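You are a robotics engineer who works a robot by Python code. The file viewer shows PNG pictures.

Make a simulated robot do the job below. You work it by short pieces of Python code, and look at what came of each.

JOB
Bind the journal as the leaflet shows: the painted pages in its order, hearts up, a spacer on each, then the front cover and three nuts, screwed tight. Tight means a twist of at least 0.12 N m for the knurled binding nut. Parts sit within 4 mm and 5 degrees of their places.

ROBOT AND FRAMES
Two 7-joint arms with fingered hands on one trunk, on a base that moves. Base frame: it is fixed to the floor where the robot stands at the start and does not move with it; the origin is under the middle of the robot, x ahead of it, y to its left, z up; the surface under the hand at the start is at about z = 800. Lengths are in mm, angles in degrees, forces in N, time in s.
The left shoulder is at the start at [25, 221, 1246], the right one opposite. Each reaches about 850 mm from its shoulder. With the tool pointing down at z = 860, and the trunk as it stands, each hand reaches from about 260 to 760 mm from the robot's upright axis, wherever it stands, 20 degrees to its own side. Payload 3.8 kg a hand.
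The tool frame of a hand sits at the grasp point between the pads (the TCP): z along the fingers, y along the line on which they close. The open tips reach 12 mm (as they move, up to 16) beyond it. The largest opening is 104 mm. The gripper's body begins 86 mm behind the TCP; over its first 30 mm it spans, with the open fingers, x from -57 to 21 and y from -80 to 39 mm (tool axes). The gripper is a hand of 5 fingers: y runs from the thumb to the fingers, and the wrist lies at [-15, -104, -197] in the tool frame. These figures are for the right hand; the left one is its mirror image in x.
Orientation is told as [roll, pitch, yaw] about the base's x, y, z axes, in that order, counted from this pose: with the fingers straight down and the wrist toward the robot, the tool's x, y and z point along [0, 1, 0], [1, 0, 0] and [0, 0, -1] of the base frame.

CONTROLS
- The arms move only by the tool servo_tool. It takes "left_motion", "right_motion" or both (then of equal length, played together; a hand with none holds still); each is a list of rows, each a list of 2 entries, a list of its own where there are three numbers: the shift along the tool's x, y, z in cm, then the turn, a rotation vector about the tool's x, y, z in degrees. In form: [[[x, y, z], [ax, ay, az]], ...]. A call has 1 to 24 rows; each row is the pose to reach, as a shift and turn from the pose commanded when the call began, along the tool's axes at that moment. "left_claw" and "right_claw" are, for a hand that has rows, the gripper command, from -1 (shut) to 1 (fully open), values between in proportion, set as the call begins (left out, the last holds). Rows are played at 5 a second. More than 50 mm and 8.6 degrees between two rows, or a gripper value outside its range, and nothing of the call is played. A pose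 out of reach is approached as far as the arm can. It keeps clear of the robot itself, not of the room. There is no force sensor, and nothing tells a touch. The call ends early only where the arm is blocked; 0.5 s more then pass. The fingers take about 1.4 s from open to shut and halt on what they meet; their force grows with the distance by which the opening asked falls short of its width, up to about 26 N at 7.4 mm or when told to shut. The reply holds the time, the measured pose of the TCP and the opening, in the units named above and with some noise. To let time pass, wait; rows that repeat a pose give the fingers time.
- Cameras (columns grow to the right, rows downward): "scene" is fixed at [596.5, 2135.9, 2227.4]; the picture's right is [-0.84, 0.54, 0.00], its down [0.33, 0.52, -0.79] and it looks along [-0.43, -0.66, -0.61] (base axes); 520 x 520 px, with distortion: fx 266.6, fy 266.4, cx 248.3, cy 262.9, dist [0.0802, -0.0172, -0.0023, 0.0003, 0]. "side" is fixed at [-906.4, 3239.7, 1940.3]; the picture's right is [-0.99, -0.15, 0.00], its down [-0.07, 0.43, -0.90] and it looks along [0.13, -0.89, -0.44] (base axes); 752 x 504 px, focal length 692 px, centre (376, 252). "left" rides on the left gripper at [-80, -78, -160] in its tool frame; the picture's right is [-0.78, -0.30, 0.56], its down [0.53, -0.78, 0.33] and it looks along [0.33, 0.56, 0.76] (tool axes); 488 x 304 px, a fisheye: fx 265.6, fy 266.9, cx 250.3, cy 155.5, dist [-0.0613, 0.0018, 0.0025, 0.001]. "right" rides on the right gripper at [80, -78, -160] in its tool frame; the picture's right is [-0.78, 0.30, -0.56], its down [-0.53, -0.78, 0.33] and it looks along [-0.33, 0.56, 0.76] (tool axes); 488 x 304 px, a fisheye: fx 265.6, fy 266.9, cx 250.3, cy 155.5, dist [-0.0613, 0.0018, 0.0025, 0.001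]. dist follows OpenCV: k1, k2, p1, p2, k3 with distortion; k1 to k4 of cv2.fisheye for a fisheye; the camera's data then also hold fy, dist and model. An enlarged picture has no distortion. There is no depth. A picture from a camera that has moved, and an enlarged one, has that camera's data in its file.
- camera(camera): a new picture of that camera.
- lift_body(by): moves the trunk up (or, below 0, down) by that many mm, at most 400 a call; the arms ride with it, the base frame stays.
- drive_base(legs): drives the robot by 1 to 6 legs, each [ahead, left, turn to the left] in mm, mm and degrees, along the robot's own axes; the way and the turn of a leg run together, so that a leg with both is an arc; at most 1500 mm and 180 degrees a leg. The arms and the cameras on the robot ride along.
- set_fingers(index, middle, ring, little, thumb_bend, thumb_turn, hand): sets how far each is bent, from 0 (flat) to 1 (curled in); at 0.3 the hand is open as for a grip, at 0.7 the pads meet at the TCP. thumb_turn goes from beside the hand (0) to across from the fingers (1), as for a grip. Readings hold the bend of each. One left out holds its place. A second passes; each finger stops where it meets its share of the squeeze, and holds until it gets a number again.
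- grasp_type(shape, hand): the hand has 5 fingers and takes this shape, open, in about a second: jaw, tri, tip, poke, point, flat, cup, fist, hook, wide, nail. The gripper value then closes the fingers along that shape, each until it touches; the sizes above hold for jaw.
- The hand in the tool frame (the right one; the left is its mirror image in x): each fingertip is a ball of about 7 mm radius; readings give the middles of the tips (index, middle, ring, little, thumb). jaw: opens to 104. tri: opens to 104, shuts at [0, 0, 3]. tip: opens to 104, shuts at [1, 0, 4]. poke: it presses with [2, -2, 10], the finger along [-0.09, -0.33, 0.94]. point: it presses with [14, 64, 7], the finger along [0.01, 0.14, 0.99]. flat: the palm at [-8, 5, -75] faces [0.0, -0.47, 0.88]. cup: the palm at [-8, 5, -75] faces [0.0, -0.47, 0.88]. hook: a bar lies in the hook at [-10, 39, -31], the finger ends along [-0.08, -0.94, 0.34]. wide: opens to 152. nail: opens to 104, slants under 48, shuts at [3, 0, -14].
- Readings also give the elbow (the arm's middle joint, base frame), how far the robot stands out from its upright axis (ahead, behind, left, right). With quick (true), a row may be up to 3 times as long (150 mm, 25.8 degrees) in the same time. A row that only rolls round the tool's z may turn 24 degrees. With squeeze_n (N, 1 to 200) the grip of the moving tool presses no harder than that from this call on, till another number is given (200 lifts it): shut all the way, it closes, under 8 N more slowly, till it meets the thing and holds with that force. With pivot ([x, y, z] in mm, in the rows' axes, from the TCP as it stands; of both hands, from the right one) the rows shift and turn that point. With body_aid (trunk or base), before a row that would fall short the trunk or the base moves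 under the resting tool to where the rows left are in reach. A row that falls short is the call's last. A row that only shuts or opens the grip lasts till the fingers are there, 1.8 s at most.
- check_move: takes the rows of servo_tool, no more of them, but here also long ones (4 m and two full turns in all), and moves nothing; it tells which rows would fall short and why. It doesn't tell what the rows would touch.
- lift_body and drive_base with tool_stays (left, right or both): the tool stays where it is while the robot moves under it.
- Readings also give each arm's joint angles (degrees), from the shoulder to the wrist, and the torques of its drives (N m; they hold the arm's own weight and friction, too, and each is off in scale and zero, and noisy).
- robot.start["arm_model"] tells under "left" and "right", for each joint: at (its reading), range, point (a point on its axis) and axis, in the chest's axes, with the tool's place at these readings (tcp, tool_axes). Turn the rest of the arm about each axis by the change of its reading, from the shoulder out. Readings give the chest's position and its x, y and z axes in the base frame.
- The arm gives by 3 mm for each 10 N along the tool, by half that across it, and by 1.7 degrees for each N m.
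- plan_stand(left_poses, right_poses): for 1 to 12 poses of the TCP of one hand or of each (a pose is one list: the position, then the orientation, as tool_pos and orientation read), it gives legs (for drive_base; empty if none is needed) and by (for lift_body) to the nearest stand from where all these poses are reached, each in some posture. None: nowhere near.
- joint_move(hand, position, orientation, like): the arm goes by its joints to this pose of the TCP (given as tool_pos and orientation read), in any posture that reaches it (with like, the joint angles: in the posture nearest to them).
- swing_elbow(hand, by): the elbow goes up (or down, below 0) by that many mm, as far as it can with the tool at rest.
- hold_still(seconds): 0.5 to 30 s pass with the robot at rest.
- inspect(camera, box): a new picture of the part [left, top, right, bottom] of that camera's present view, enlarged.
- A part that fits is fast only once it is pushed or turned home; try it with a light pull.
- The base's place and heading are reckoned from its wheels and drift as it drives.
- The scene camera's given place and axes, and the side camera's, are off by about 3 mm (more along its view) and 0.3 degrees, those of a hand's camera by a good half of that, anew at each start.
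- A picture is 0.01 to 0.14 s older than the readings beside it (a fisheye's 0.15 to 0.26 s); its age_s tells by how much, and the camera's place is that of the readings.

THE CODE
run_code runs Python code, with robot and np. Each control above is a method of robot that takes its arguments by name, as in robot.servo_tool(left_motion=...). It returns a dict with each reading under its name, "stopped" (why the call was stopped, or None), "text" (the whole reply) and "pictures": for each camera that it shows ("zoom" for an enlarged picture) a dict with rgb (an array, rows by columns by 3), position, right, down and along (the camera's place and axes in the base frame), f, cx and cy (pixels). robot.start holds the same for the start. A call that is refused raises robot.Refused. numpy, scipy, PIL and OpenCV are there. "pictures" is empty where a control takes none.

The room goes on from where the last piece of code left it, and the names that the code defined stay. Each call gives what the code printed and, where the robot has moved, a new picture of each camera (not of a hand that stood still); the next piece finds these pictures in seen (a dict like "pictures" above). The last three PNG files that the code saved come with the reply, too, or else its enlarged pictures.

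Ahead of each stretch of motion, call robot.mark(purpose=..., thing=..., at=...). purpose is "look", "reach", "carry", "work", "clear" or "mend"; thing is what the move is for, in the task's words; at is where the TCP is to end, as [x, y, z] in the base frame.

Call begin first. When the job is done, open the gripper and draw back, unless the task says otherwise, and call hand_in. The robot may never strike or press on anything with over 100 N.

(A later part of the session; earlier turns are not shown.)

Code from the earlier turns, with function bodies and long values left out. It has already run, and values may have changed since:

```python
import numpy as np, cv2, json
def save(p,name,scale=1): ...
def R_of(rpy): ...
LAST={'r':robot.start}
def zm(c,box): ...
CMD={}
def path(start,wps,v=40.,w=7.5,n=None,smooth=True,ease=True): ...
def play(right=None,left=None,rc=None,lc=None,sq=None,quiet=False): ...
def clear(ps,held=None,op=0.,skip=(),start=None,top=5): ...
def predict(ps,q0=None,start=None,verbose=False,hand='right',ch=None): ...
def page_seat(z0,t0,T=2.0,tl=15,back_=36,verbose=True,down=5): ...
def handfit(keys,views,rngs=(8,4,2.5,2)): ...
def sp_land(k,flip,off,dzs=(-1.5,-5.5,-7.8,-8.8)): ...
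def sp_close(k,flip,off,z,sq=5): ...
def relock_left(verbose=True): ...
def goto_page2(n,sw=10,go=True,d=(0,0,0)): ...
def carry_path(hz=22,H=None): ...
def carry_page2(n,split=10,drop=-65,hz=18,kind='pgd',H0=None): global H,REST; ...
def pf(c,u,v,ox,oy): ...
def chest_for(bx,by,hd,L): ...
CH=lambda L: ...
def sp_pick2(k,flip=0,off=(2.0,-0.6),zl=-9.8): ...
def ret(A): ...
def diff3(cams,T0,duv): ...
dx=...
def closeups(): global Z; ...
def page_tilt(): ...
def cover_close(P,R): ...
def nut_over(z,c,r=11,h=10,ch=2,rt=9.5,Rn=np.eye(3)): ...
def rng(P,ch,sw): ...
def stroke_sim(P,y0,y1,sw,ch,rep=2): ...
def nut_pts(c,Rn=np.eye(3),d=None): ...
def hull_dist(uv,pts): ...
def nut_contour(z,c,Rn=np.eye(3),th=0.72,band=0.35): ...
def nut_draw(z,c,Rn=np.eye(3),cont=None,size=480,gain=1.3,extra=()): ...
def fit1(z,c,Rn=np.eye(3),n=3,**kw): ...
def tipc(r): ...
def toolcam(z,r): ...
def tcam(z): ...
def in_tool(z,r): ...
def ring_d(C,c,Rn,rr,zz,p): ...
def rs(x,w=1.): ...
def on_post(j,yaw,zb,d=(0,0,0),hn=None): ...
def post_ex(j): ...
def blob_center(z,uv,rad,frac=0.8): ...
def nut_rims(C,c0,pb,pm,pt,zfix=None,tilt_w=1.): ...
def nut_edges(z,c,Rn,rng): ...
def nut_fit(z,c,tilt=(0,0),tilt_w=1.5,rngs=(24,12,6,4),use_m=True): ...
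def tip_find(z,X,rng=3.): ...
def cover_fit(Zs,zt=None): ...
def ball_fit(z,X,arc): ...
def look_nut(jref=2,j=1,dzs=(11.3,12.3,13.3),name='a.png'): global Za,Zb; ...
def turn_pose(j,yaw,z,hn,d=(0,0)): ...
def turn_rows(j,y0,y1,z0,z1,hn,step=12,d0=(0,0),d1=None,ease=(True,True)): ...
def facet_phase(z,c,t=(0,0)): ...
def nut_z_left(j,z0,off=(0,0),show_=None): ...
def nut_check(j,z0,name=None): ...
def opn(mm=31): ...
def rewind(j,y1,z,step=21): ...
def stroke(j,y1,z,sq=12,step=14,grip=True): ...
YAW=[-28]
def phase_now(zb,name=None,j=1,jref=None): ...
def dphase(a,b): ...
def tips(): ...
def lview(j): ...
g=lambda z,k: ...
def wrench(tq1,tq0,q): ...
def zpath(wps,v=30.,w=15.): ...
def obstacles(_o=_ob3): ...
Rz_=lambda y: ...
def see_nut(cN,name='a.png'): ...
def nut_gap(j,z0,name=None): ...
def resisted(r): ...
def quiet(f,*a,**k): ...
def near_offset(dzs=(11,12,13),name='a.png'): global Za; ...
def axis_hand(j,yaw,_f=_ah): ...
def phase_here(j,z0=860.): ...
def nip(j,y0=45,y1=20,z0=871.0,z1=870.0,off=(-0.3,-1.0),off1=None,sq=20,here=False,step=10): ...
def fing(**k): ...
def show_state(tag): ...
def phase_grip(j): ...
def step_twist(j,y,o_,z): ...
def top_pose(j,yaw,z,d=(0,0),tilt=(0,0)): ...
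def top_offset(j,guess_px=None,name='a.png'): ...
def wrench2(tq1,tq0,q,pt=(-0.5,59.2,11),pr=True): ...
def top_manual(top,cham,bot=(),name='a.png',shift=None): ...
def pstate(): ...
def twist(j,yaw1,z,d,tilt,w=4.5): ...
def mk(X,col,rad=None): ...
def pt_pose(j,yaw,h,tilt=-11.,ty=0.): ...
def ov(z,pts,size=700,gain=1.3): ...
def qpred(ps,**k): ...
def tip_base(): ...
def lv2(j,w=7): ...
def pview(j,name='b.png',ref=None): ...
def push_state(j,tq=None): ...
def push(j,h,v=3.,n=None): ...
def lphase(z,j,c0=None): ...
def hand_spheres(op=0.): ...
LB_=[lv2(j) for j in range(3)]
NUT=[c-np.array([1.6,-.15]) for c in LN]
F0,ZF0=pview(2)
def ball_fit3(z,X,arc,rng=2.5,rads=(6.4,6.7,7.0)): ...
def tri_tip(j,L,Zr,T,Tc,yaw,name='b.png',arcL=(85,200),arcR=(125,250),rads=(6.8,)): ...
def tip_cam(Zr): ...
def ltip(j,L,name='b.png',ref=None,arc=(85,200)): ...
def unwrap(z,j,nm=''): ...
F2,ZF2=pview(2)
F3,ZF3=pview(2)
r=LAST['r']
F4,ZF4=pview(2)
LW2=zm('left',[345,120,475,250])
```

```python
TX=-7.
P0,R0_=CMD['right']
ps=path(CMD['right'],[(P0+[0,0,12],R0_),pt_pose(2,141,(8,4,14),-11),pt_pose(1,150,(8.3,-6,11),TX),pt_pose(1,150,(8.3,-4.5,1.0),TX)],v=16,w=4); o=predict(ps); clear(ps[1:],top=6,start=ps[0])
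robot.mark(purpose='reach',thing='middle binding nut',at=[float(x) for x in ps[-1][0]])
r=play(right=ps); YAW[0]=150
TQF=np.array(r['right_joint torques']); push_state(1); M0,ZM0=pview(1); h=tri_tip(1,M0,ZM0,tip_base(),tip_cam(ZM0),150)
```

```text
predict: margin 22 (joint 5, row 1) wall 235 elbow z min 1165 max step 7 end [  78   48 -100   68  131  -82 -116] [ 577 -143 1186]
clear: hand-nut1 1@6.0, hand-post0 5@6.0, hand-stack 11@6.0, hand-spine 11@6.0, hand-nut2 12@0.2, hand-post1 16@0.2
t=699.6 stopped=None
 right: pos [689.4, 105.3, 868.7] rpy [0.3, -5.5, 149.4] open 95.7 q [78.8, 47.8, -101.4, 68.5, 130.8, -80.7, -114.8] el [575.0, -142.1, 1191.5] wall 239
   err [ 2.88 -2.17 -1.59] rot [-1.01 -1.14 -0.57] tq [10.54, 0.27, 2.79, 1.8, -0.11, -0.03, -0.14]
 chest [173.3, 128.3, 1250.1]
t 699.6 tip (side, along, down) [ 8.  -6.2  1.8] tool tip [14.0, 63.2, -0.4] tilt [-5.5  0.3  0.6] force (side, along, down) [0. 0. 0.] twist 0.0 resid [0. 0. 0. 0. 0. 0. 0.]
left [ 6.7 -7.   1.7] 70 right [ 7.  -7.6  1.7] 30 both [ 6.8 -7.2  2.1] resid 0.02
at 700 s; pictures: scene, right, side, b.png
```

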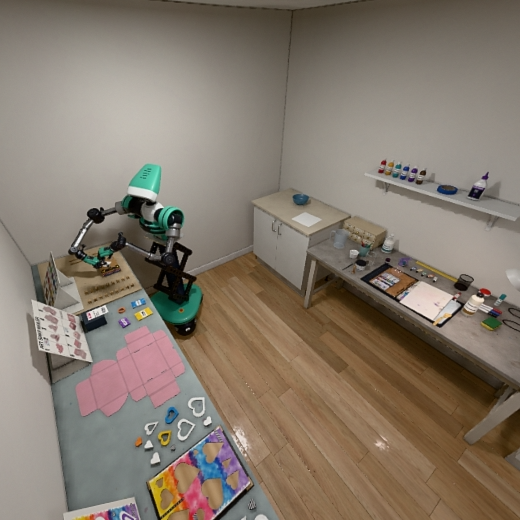

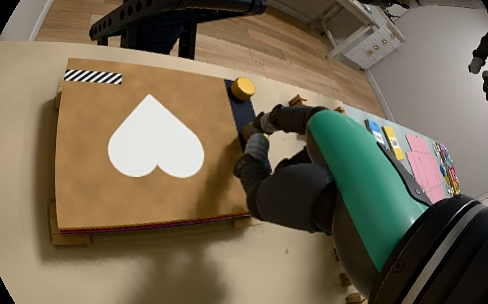

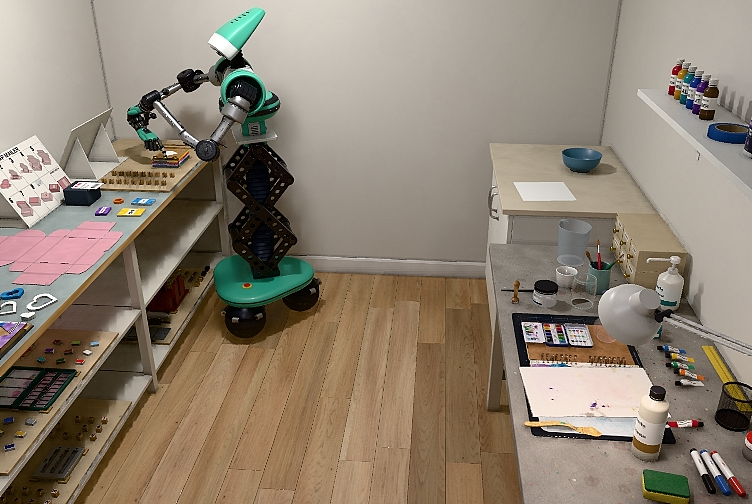

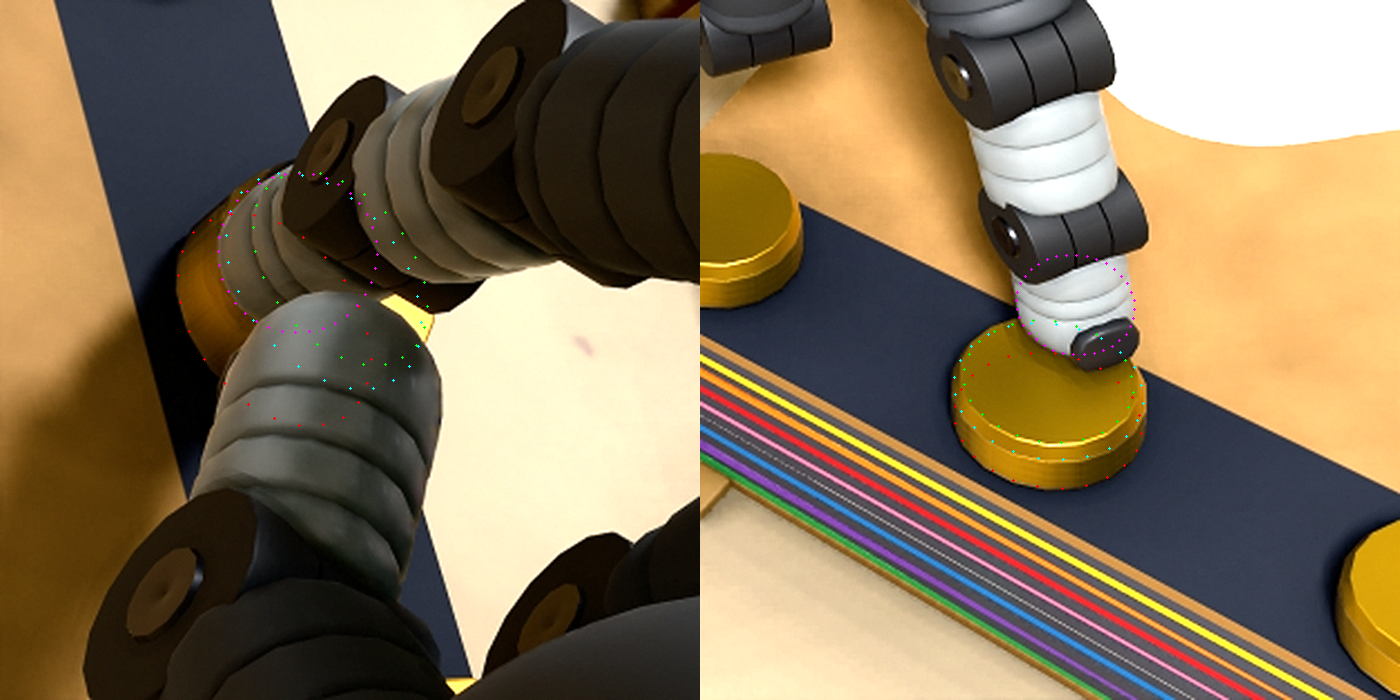

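```python
P0,R0_=CMD['right']
robot.mark(purpose='mend',thing='middle binding nut',at=[float(x) for x in P0+[0,0,13]])
r=play(right=path(CMD['right'],[(P0+[0,0,13],R0_)],v=7))
CMD['right']=(np.array(r['right_tool_pos'],float),R_of(r['right_orientation']))
TQF=np.array(r['right_joint torques']); push_state(1); M0,ZM0=pview(1); h=tri_tip(1,M0,ZM0,tip_base(),tip_cam(ZM0),150)
```

```text
t=700.4 stopped=None
 right: pos [687.8, 106.0, 877.0] rpy [0.3, -4.6, 149.8] open 95.7 q [79.8, 48.9, -101.1, 71.0, 129.7, -80.5, -113.1] el [578.0, -147.0, 1189.5] wall 233
   err [ 1.28 -1.47 -6.29] rot [-1.46 -1.93 -0.17] tq [15.3, 1.55, 5.45, 1.32, 0.76, -0.34, -0.03]
 chest [173.3, 128.5, 1250.0]
t 700.4 tip (side, along, down) [ 8.8 -6.3 -3.6] tool tip [14.2, 61.2, 1.4] tilt [-4.6  0.3  0.2] force (side, along, down) [0. 0. 0.] twist 0.0 resid [0. 0. 0. 0. 0. 0. 0.]
left [ 7.3 -7.1 -3.6] 77 right [ 8.2 -9.8 -3.6] 39 both [ 7.6 -8.1 -2. ] resid 0.27
at 700 s; pictures: scene, right, side, b.png
```

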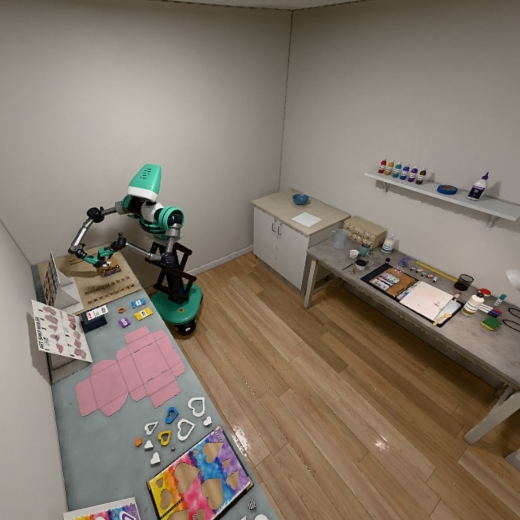

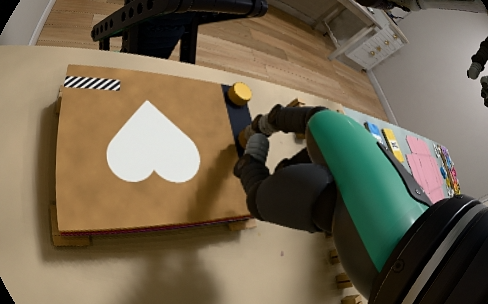

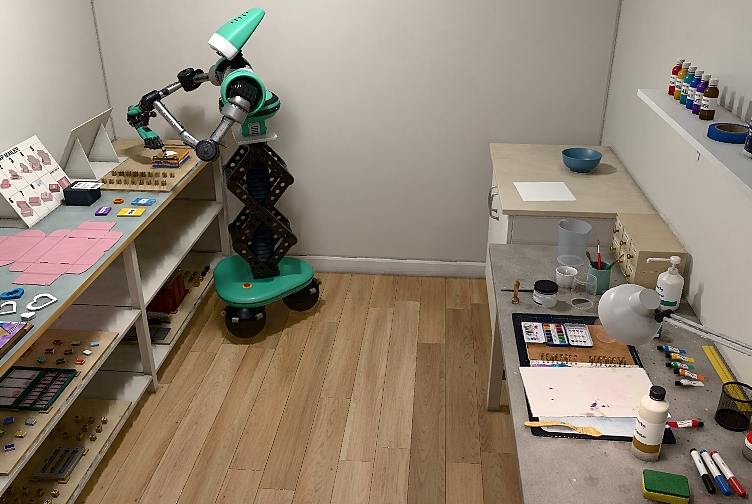

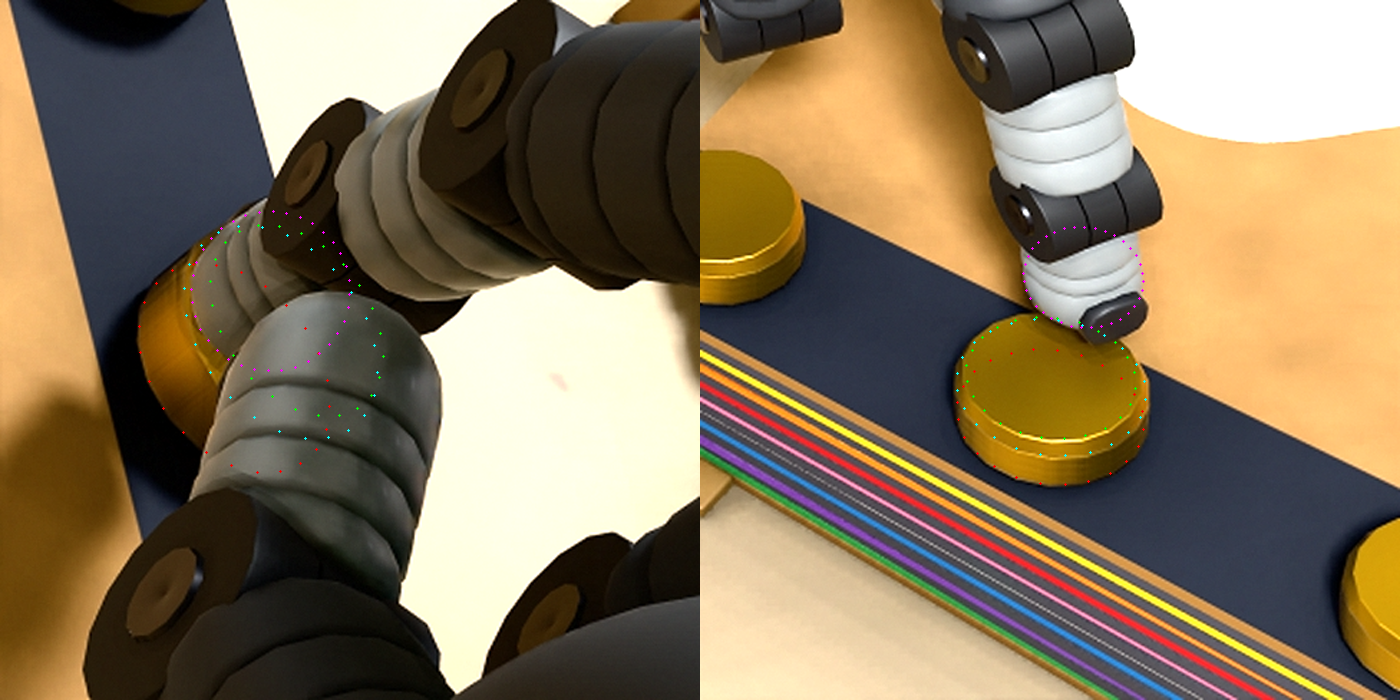

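```python
BT=np.array([14.2,61.6,0.8]); NUT[1]=NUT[1]+(R_of([0,0,150])@[1.2,1.5,0])[:2]
ps=path(CMD['right'],[pt_pose(1,150,(8.3,-4.5,4.5),TX),pt_pose(1,150,(8.3,-3.5,2.5),TX)],v=4,w=3)
robot.mark(purpose='reach',thing='middle binding nut',at=[float(x) for x in ps[-1][0]])
r=play(right=ps,quiet=True); TQU=TQF; TQF=np.array(r['right_joint torques']); print(TQU,TQF); push_state(1); M0,ZM0=pview(1); h=tri_tip(1,M0,ZM0,tip_base(),tip_cam(ZM0),150,name='c.png')
assert 7.3<h[0]<9.3 and -5.5<h[1]<-1.5
robot.mark(purpose='work',thing='middle binding nut',at=[float(x) for x in pt_pose(1,150,(8.5,4,-29),TX)[0]])
dx=8.3-h[0]
ps=path(CMD['right'],[pt_pose(1,150,(8.3+dx,-3.5,-2),TX),pt_pose(1,150,(8.6+dx,1.6,-20),TX)],v=4); r=play(right=ps,quiet=True); push_state(1)
M1,ZM1=pview(1); ltip(1,M1); save(np.vstack([np.hstack([g(ZM1,1.5),g(M1,1.5)]),unwrap(LB_[1],1,'before'),unwrap(M0,1,'0'),unwrap(M1,1,'1')]),'b.png',1)
```

```text
[15.3   1.55  5.45  1.32  0.76 -0.34 -0.03] [15.1   1.06  5.56  1.31  0.94 -0.49 -0.06]
t 701.1 tip (side, along, down) [ 9.  -3.5 -4.5] tool tip [14.6, 61.5, -0.4] tilt [-7.2  0.2  0.2] force (side, along, down) [0. 0. 0.] twist 0.0 resid [0. 0. 0. 0. 0. 0. 0.]
left [ 9.5 -4.3 -5.1] 86 right [ 9.4 -6.1 -5.1] 29 both [ 9.4 -5.  -4.2] resid 0.54
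Traceback (most recent call last):
  File "code297", line 5, in <module>
    assert 7.3<h[0]<9.3 and -5.5<h[1]<-1.5
           ^^^^^^^^^^^^^^^^^^^^^^^^^^^^^^^
AssertionError
at 701 s; pictures: scene, right, side, b.png, c.png
```

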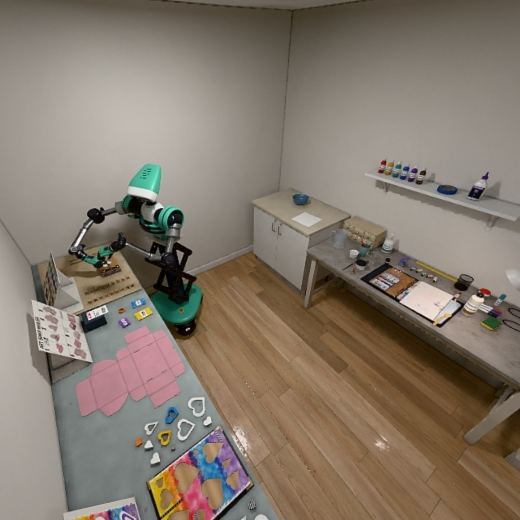

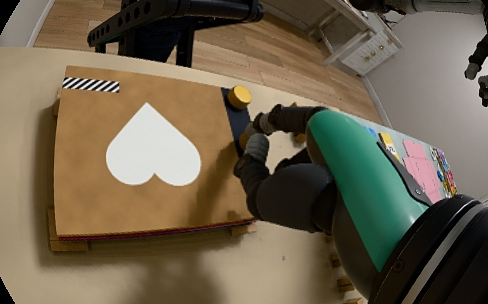

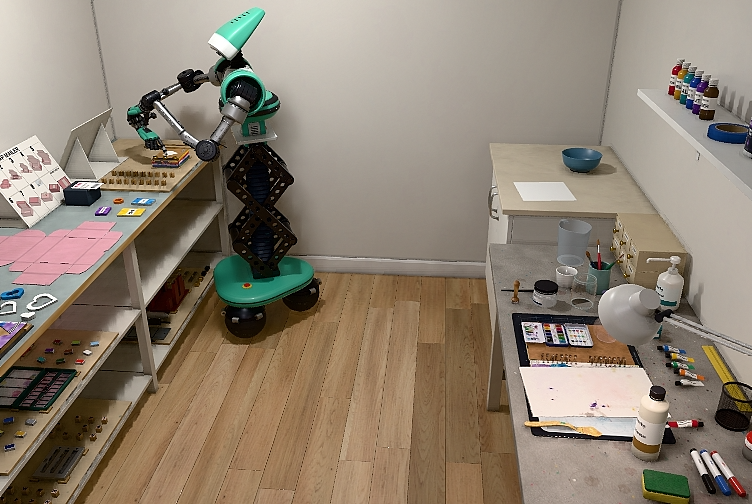

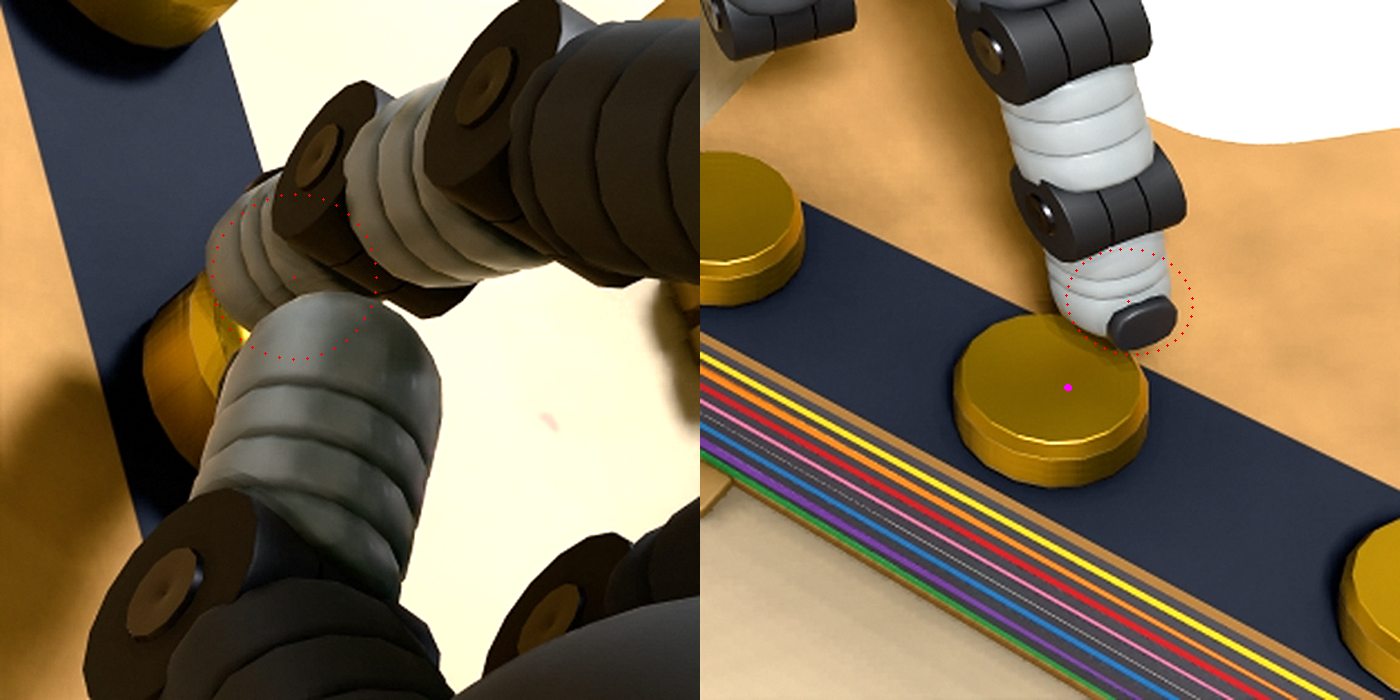

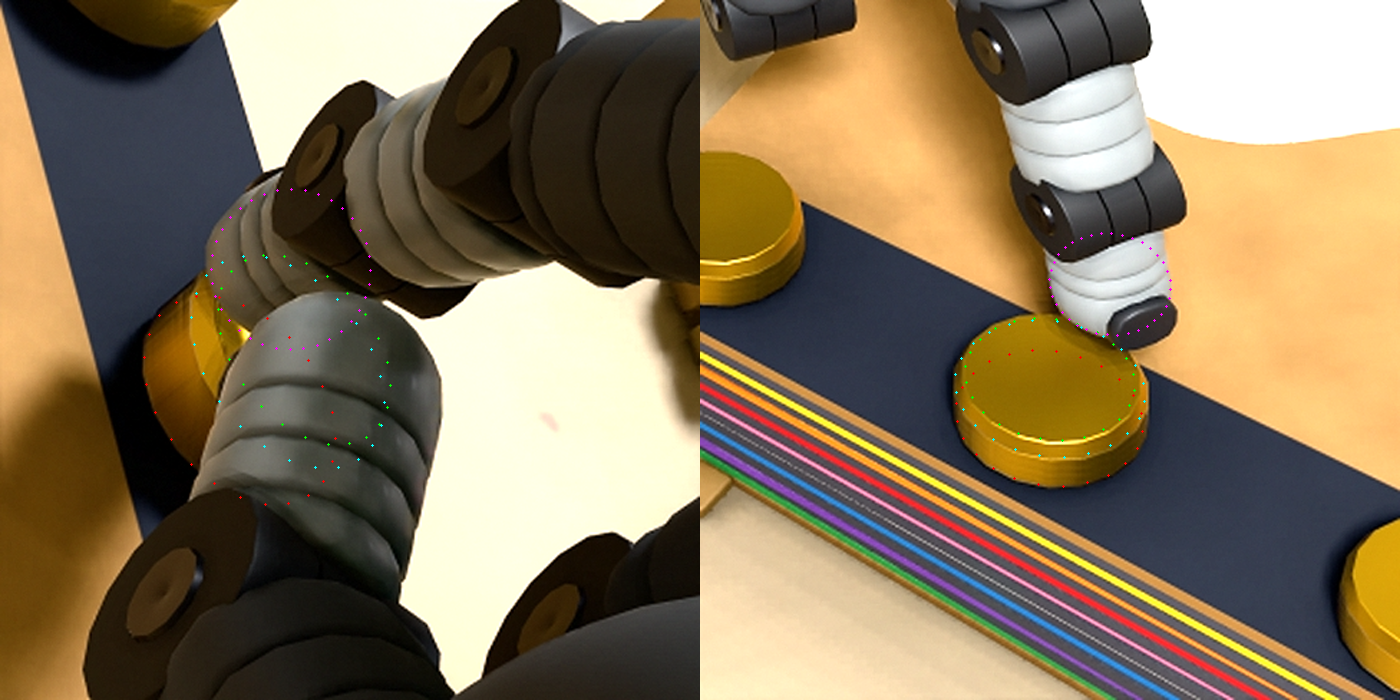

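```python
robot.mark(purpose='work',thing='middle binding nut',at=[float(x) for x in pt_pose(1,150,(7.5,4,-30),TX)[0]])
ps=path(CMD['right'],[pt_pose(1,150,(7.2,-2.7,-2.5),TX),pt_pose(1,150,(7.5,-0.3,-11),TX),pt_pose(1,150,(7.5,2.3,-21),TX)],v=4); r=play(right=ps,quiet=True); push_state(1)
M1,ZM1=pview(1); ltip(1,M1); save(np.vstack([np.hstack([g(ZM1,1.5),g(M1,1.5)]),unwrap(LB_[1],1,'before'),unwrap(M0,1,'0'),unwrap(M1,1,'1')]),'b.png',1)
```

```text
t 703.0 tip (side, along, down) [6.6 2.  2.9] tool tip [14.0, 63.8, -1.0] tilt [-10.2   0.1  -0. ] force (side, along, down) [-0.9 13.2 25.2] twist 0.088 resid [-0.13  0.02  0.07 -0.04  0.   -0.    0.  ]
left camera: tip (side, along) [7.9 1.4] nut [627.6 136.2] 72 facets (np.float64(10.0), np.float64(0.97), np.float64(1.45))
at 703 s; pictures: scene, right, side, b.png
```

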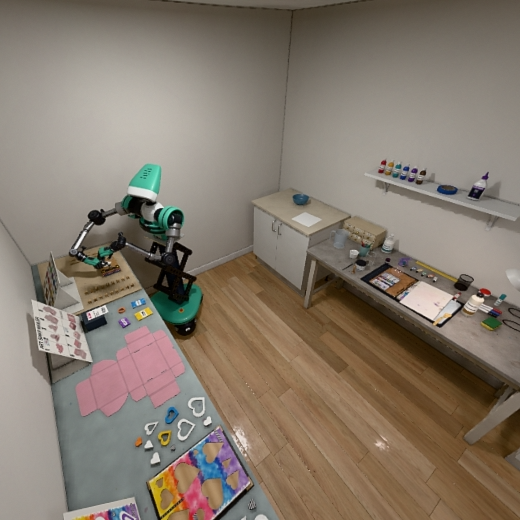

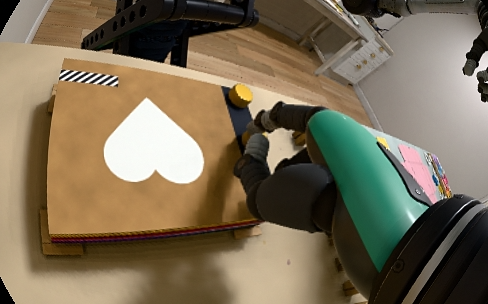

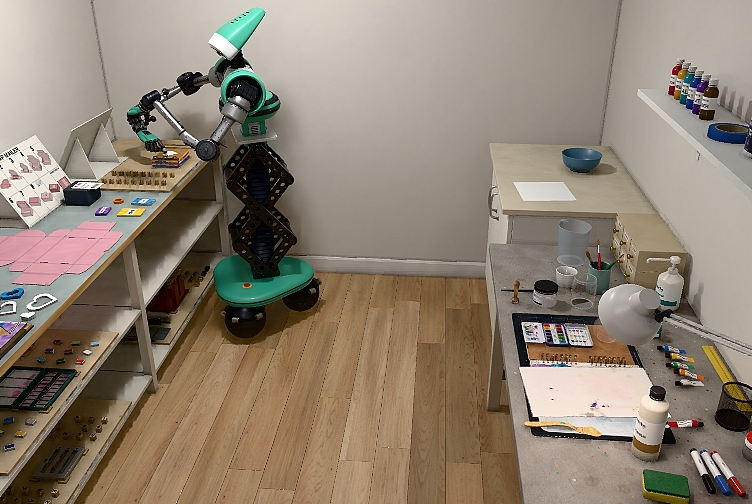

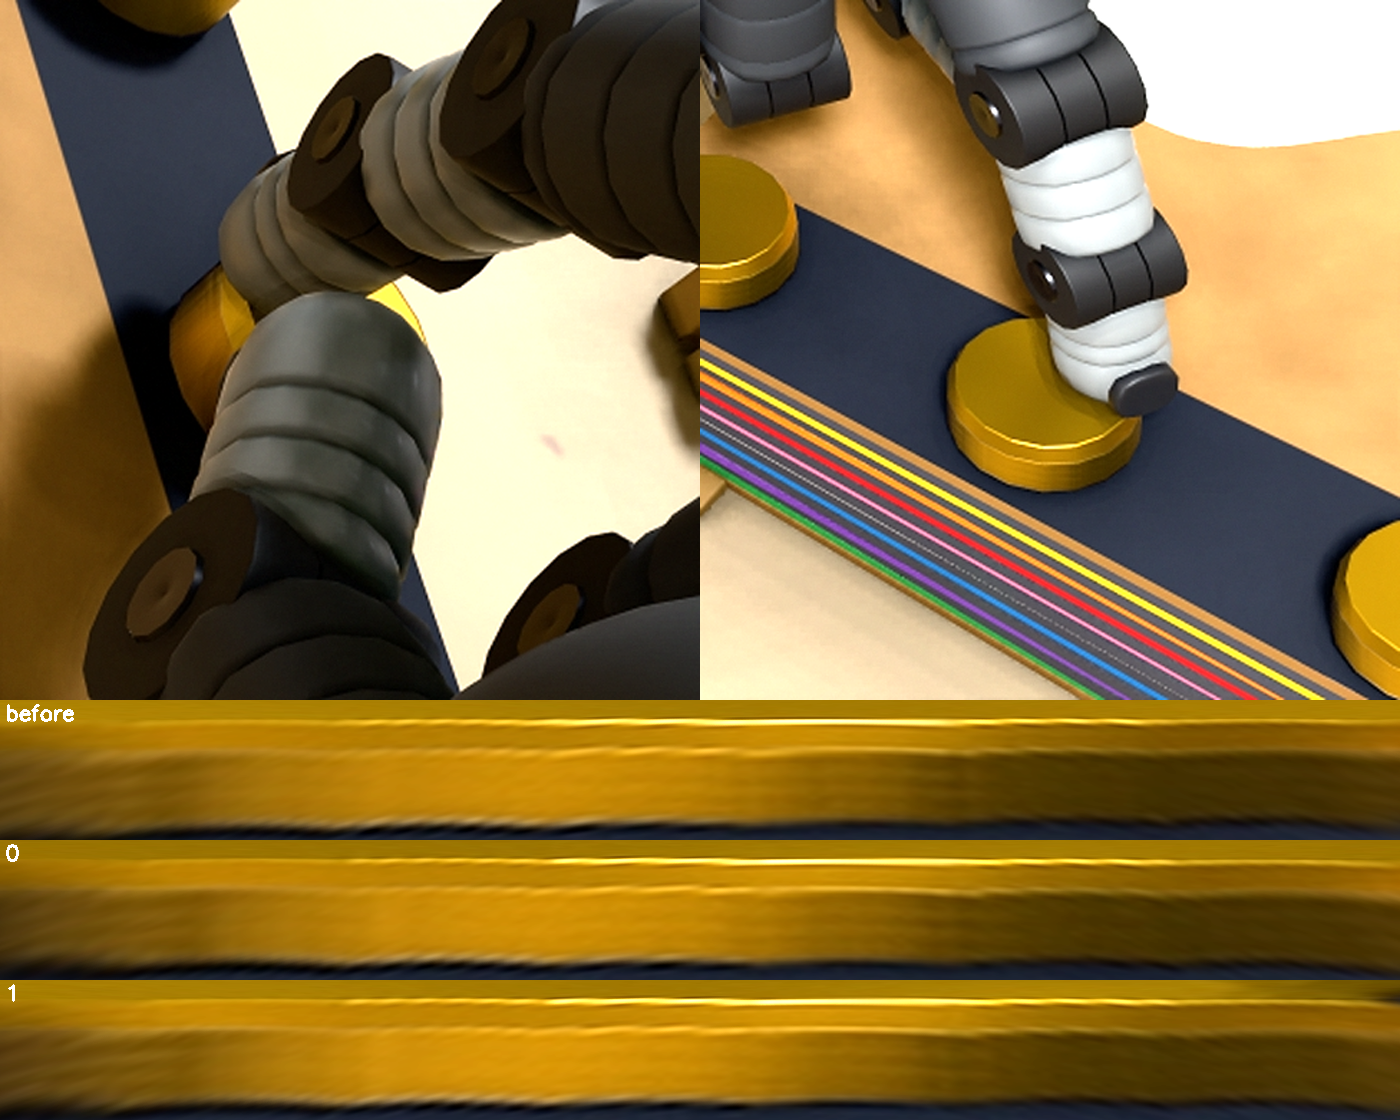

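```python
push(1,(7.3,3.6,-32),v=3.7)
M2,ZM2=pview(1); ltip(1,M2); save(np.vstack([np.hstack([g(ZM2,1.5),g(M2,1.5)]),unwrap(M0,1,'0'),unwrap(M1,1,'1'),unwrap(M2,1,'2')]),'b.png',1)
```

```text
t 704.5 tip (side, along, down) [6.7 6.5 3.1] tool tip [14.1, 69.1, -3.6] tilt [-12.    0.1  -0. ] force (side, along, down) [-0.5 16.1 35.6] twist 0.111 resid [-0.28 -0.05  0.11 -0.19  0.04 -0.02 -0.03]
left camera: tip (side, along) [7.1 7.2] nut [628.  136.6] 77 facets (np.float64(13.5), np.float64(1.16), np.float64(1.51))
at 704 s; pictures: scene, right, side, b.png
```

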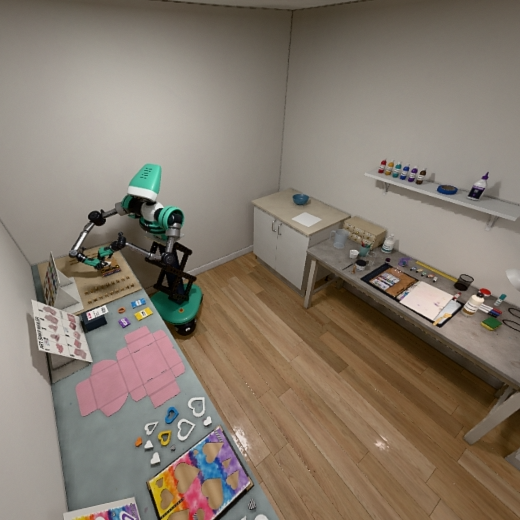

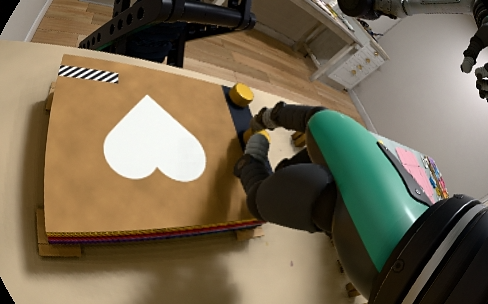

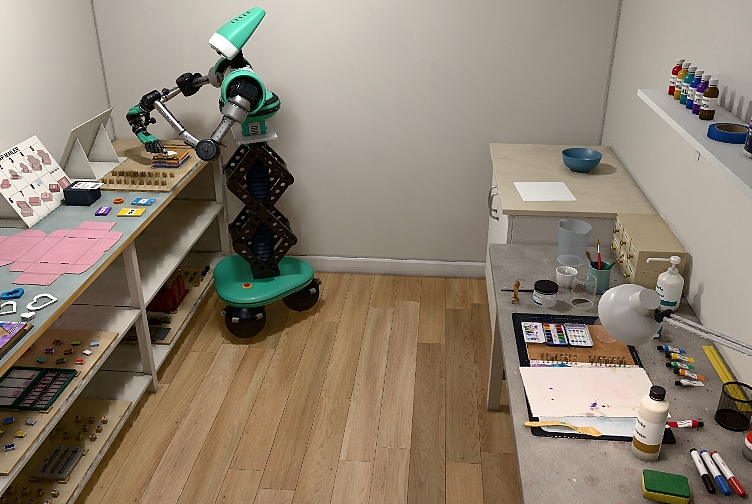

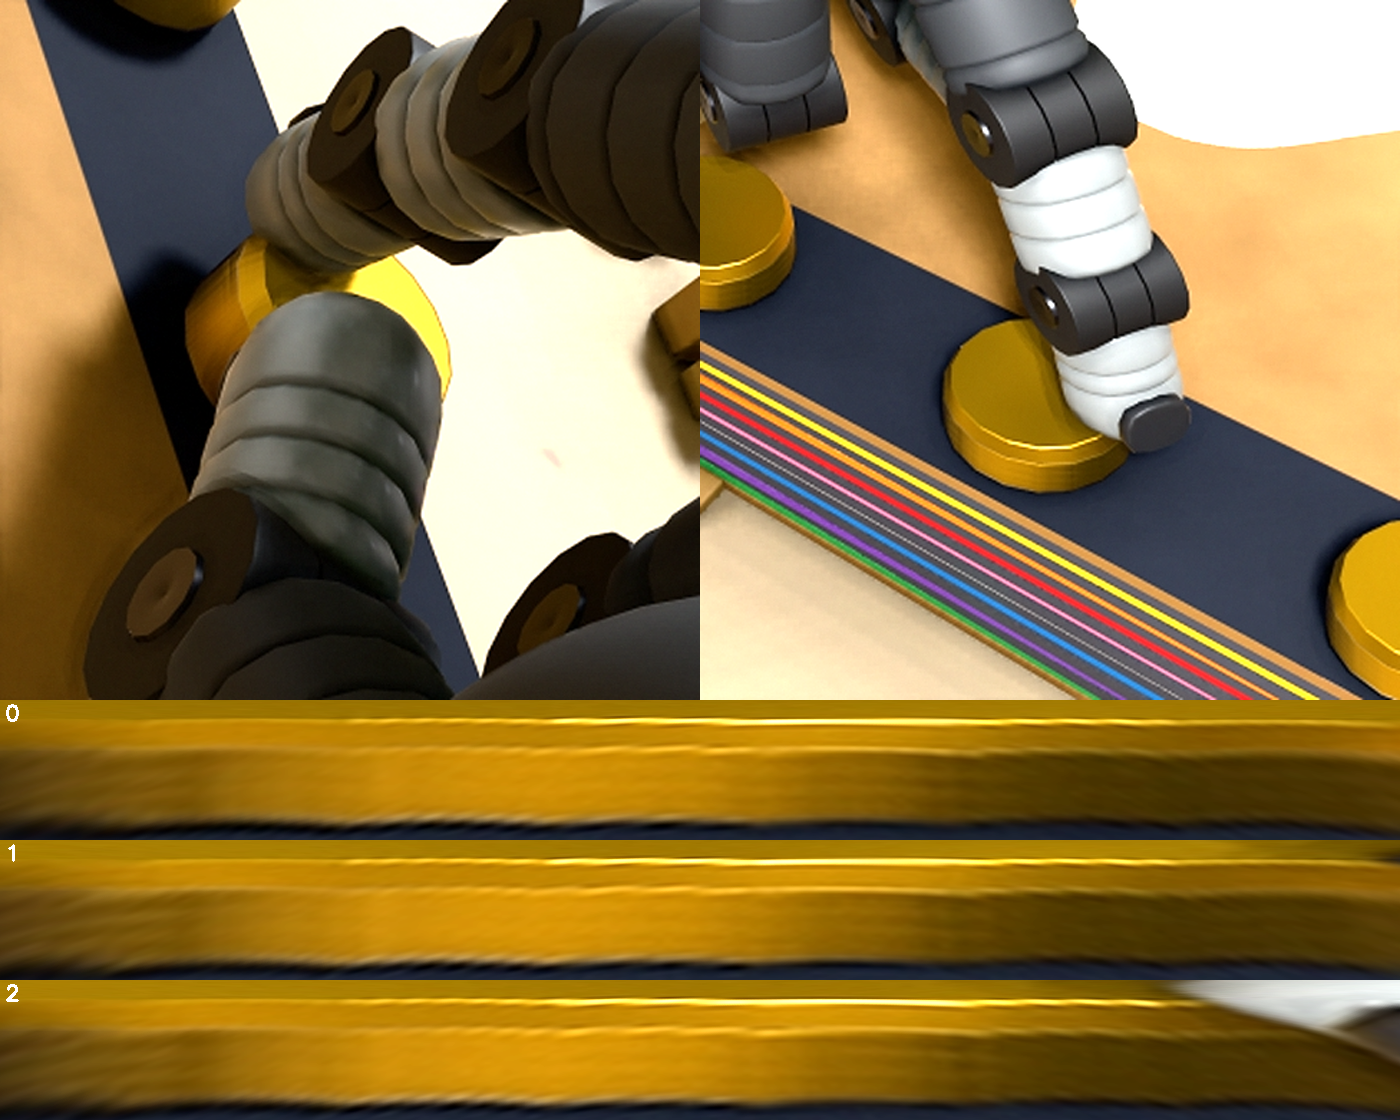

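```python
ps=[pt_pose(1,150,(7.0,-1,-8),TX),pt_pose(1,150,(7.2,-2,4),TX)]
TX=-2.5
ps+=path(ps[-1],[pt_pose(1,150,(7.6,-3.0,6),-4.5),pt_pose(1,150,(7.6,-3.2,1.5),TX)],v=3,w=2.5)
robot.mark(purpose='mend',thing='middle binding nut',at=[float(x) for x in ps[-1][0]])
r=play(right=ps); print(TQF); TQF=np.array(r['right_joint torques']); push_state(1); M3,ZM3=pview(1); h=tri_tip(1,M3,ZM3,tip_base(),tip_cam(ZM3),150,name='b.png')
save(np.vstack([unwrap(M0,1,'0'),unwrap(M2,1,'2'),unwrap(M3,1,'3')]),'c.png',1)
```

```text
t=705.9 stopped=None
 right: pos [686.1, 109.1, 875.6] rpy [0.3, -2.4, 149.7] open 96.0 q [80.0, 49.6, -101.0, 73.9, 127.1, -78.6, -110.9] el [574.9, -151.6, 1196.0] wall 229
   err [ 1.8   0.8  -1.01] rot [-0.31  0.06 -0.29] tq [15.47, 1.42, 5.28, 1.53, 0.81, -0.3, 0.01]
 chest [175.2, 128.7, 1249.2]
[15.1   1.06  5.56  1.31  0.94 -0.49 -0.06]
t 705.9 tip (side, along, down) [ 6.1 -3.2 -2.4] tool tip [14.6, 62.8, -1.1] tilt [-2.4  0.3  0.3] force (side, along, down) [0. 0. 0.] twist 0.0 resid [0. 0. 0. 0. 0. 0. 0.]
left [ 7.4 -4.  -3.4] 80 right [ 8.1 -5.3 -3.4] 21 both [ 7.7 -4.5 -2.5] resid 0.03
at 706 s; pictures: scene, right, side, b.png, c.png
```

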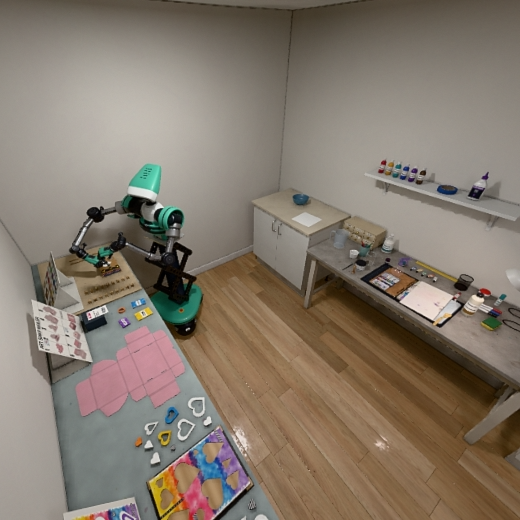

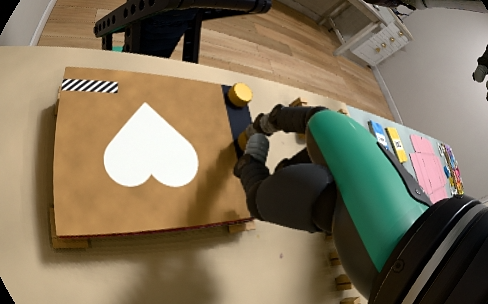

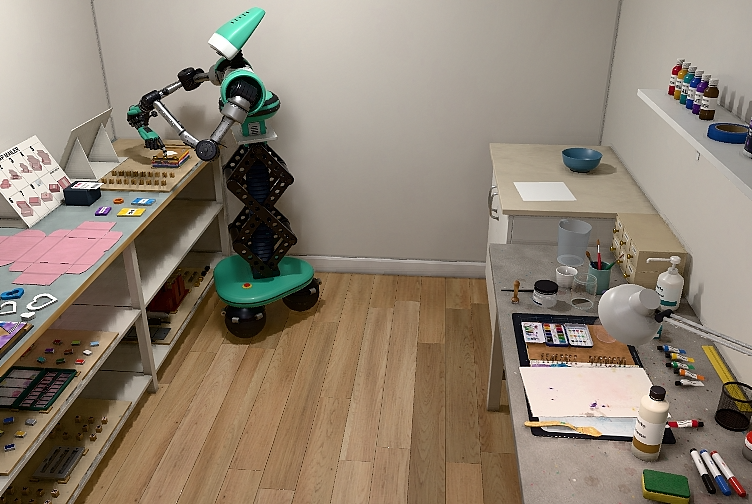

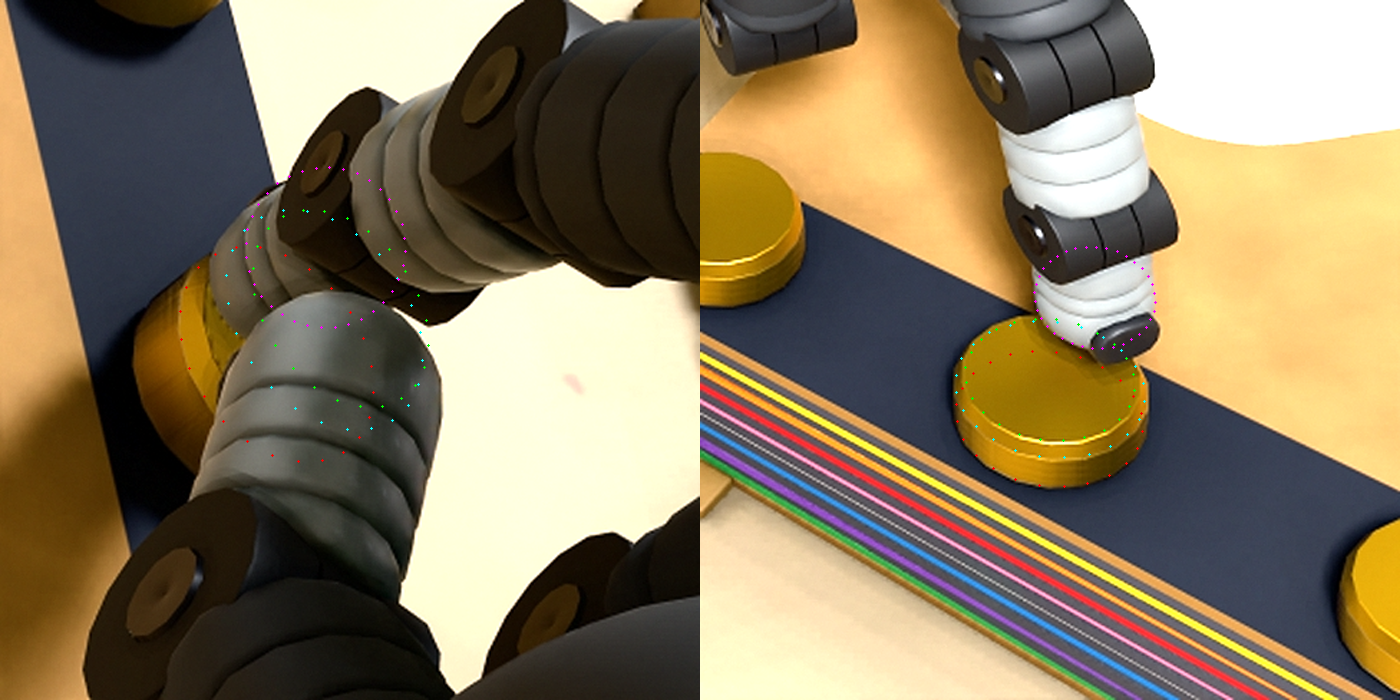

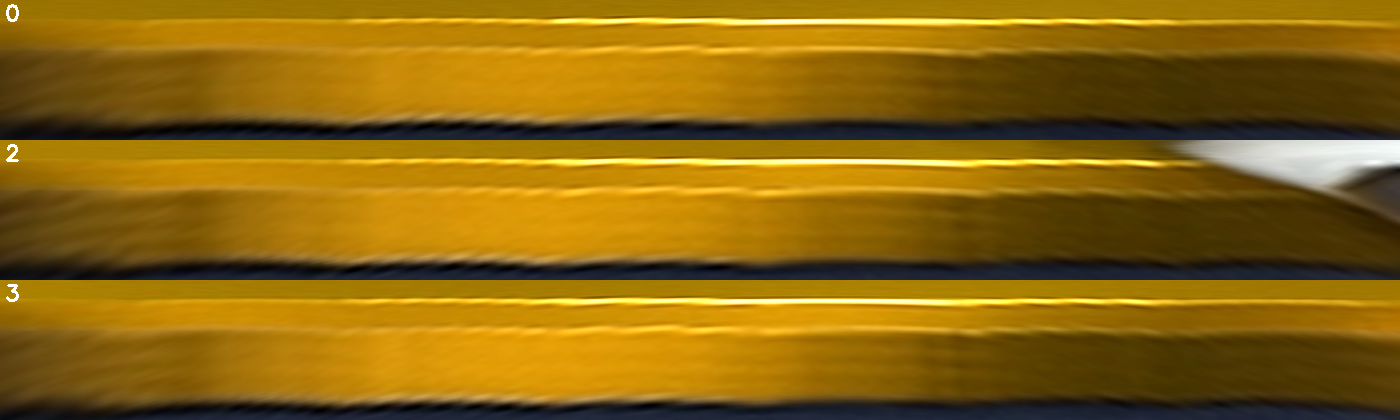

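```python
robot.mark(purpose='work',thing='middle binding nut',at=[float(x) for x in pt_pose(1,150,(8,3,-30),TX)[0]])
ps=path(CMD['right'],[pt_pose(1,150,(7.9,-3.4,-2.5),TX),pt_pose(1,150,(8.1,-1.6,-11),TX),pt_pose(1,150,(8.1,0.9,-21),TX)],v=4); r=play(right=ps,quiet=True); push_state(1)
M4,ZM4=pview(1); ltip(1,M4); save(np.vstack([np.hstack([g(ZM4,1.5),g(M4,1.5)]),unwrap(M3,1,'3'),unwrap(M4,1,'4')]),'b.png',1)
```

```text
t 707.8 tip (side, along, down) [ 7.3 -2.2  3.2] tool tip [15.5, 62.7, 0.4] tilt [-5.6  0.3  0.2] force (side, along, down) [ 0.1 14.6 29.7] twist 0.106 resid [-0.51 -0.63  0.63 -0.17 -0.08 -0.09 -0.07]
left camera: tip (side, along) [ 8. -1.] nut [627.6 136.2] 81 facets (np.float64(11.0), np.float64(0.94), np.float64(1.35))
at 708 s; pictures: scene, right, side, b.png
```

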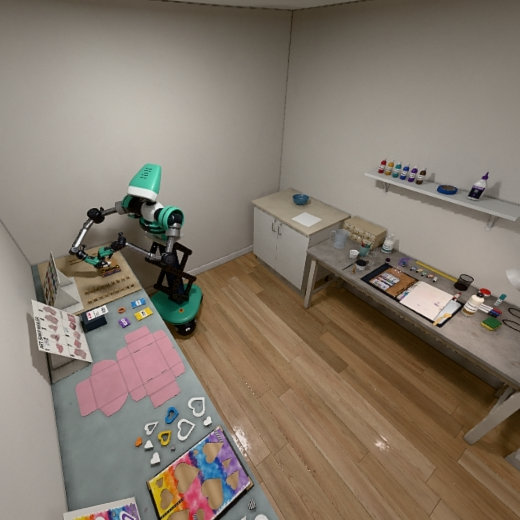

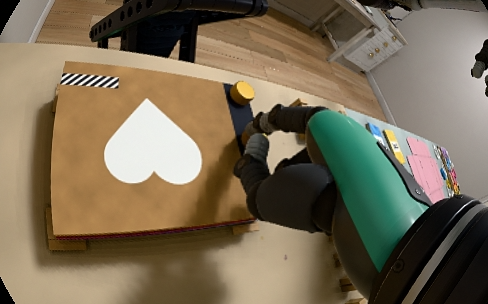

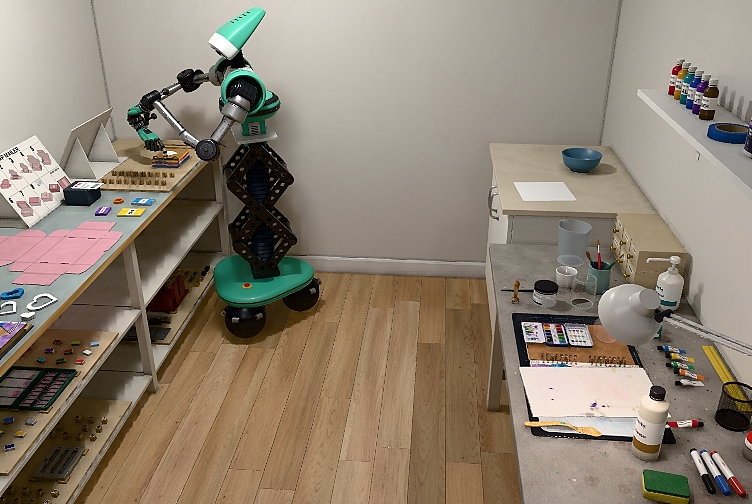

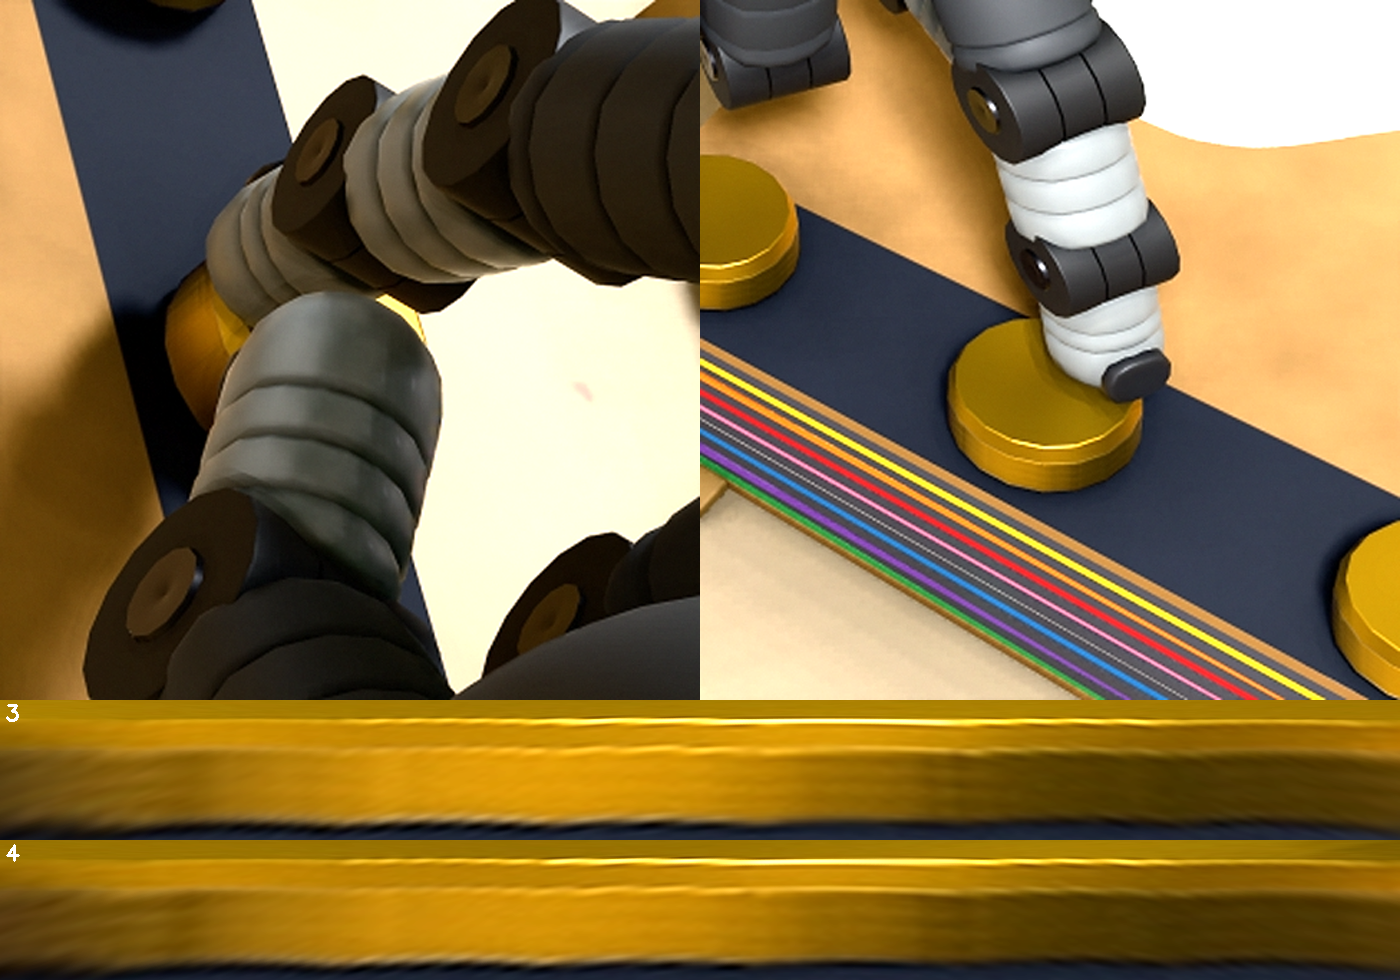

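```python
push(1,(8.1,2.5,-28.5),v=2.7)
M5,ZM5=pview(1); ltip(1,M5); save(np.vstack([np.hstack([g(ZM5,1.5),g(M5,1.5)]),unwrap(M3,1,'3'),unwrap(M4,1,'4'),unwrap(M5,1,'5')]),'b.png',1)
```

```text
t 709.0 tip (side, along, down) [ 5.5 -1.   2.5] tool tip [13.9, 62.8, -0.6] tilt [-7.1  0.1 -0.1] force (side, along, down) [-1.4 19.7 38.5] twist 0.107 resid [-0.86 -0.67  0.68 -0.52 -0.03 -0.11 -0.05]
left camera: tip (side, along) [ 8.  -0.5] nut [627.7 136.6] 77 facets (np.float64(9.5), np.float64(1.04), np.float64(1.48))
at 709 s; pictures: scene, right, side, b.png
```

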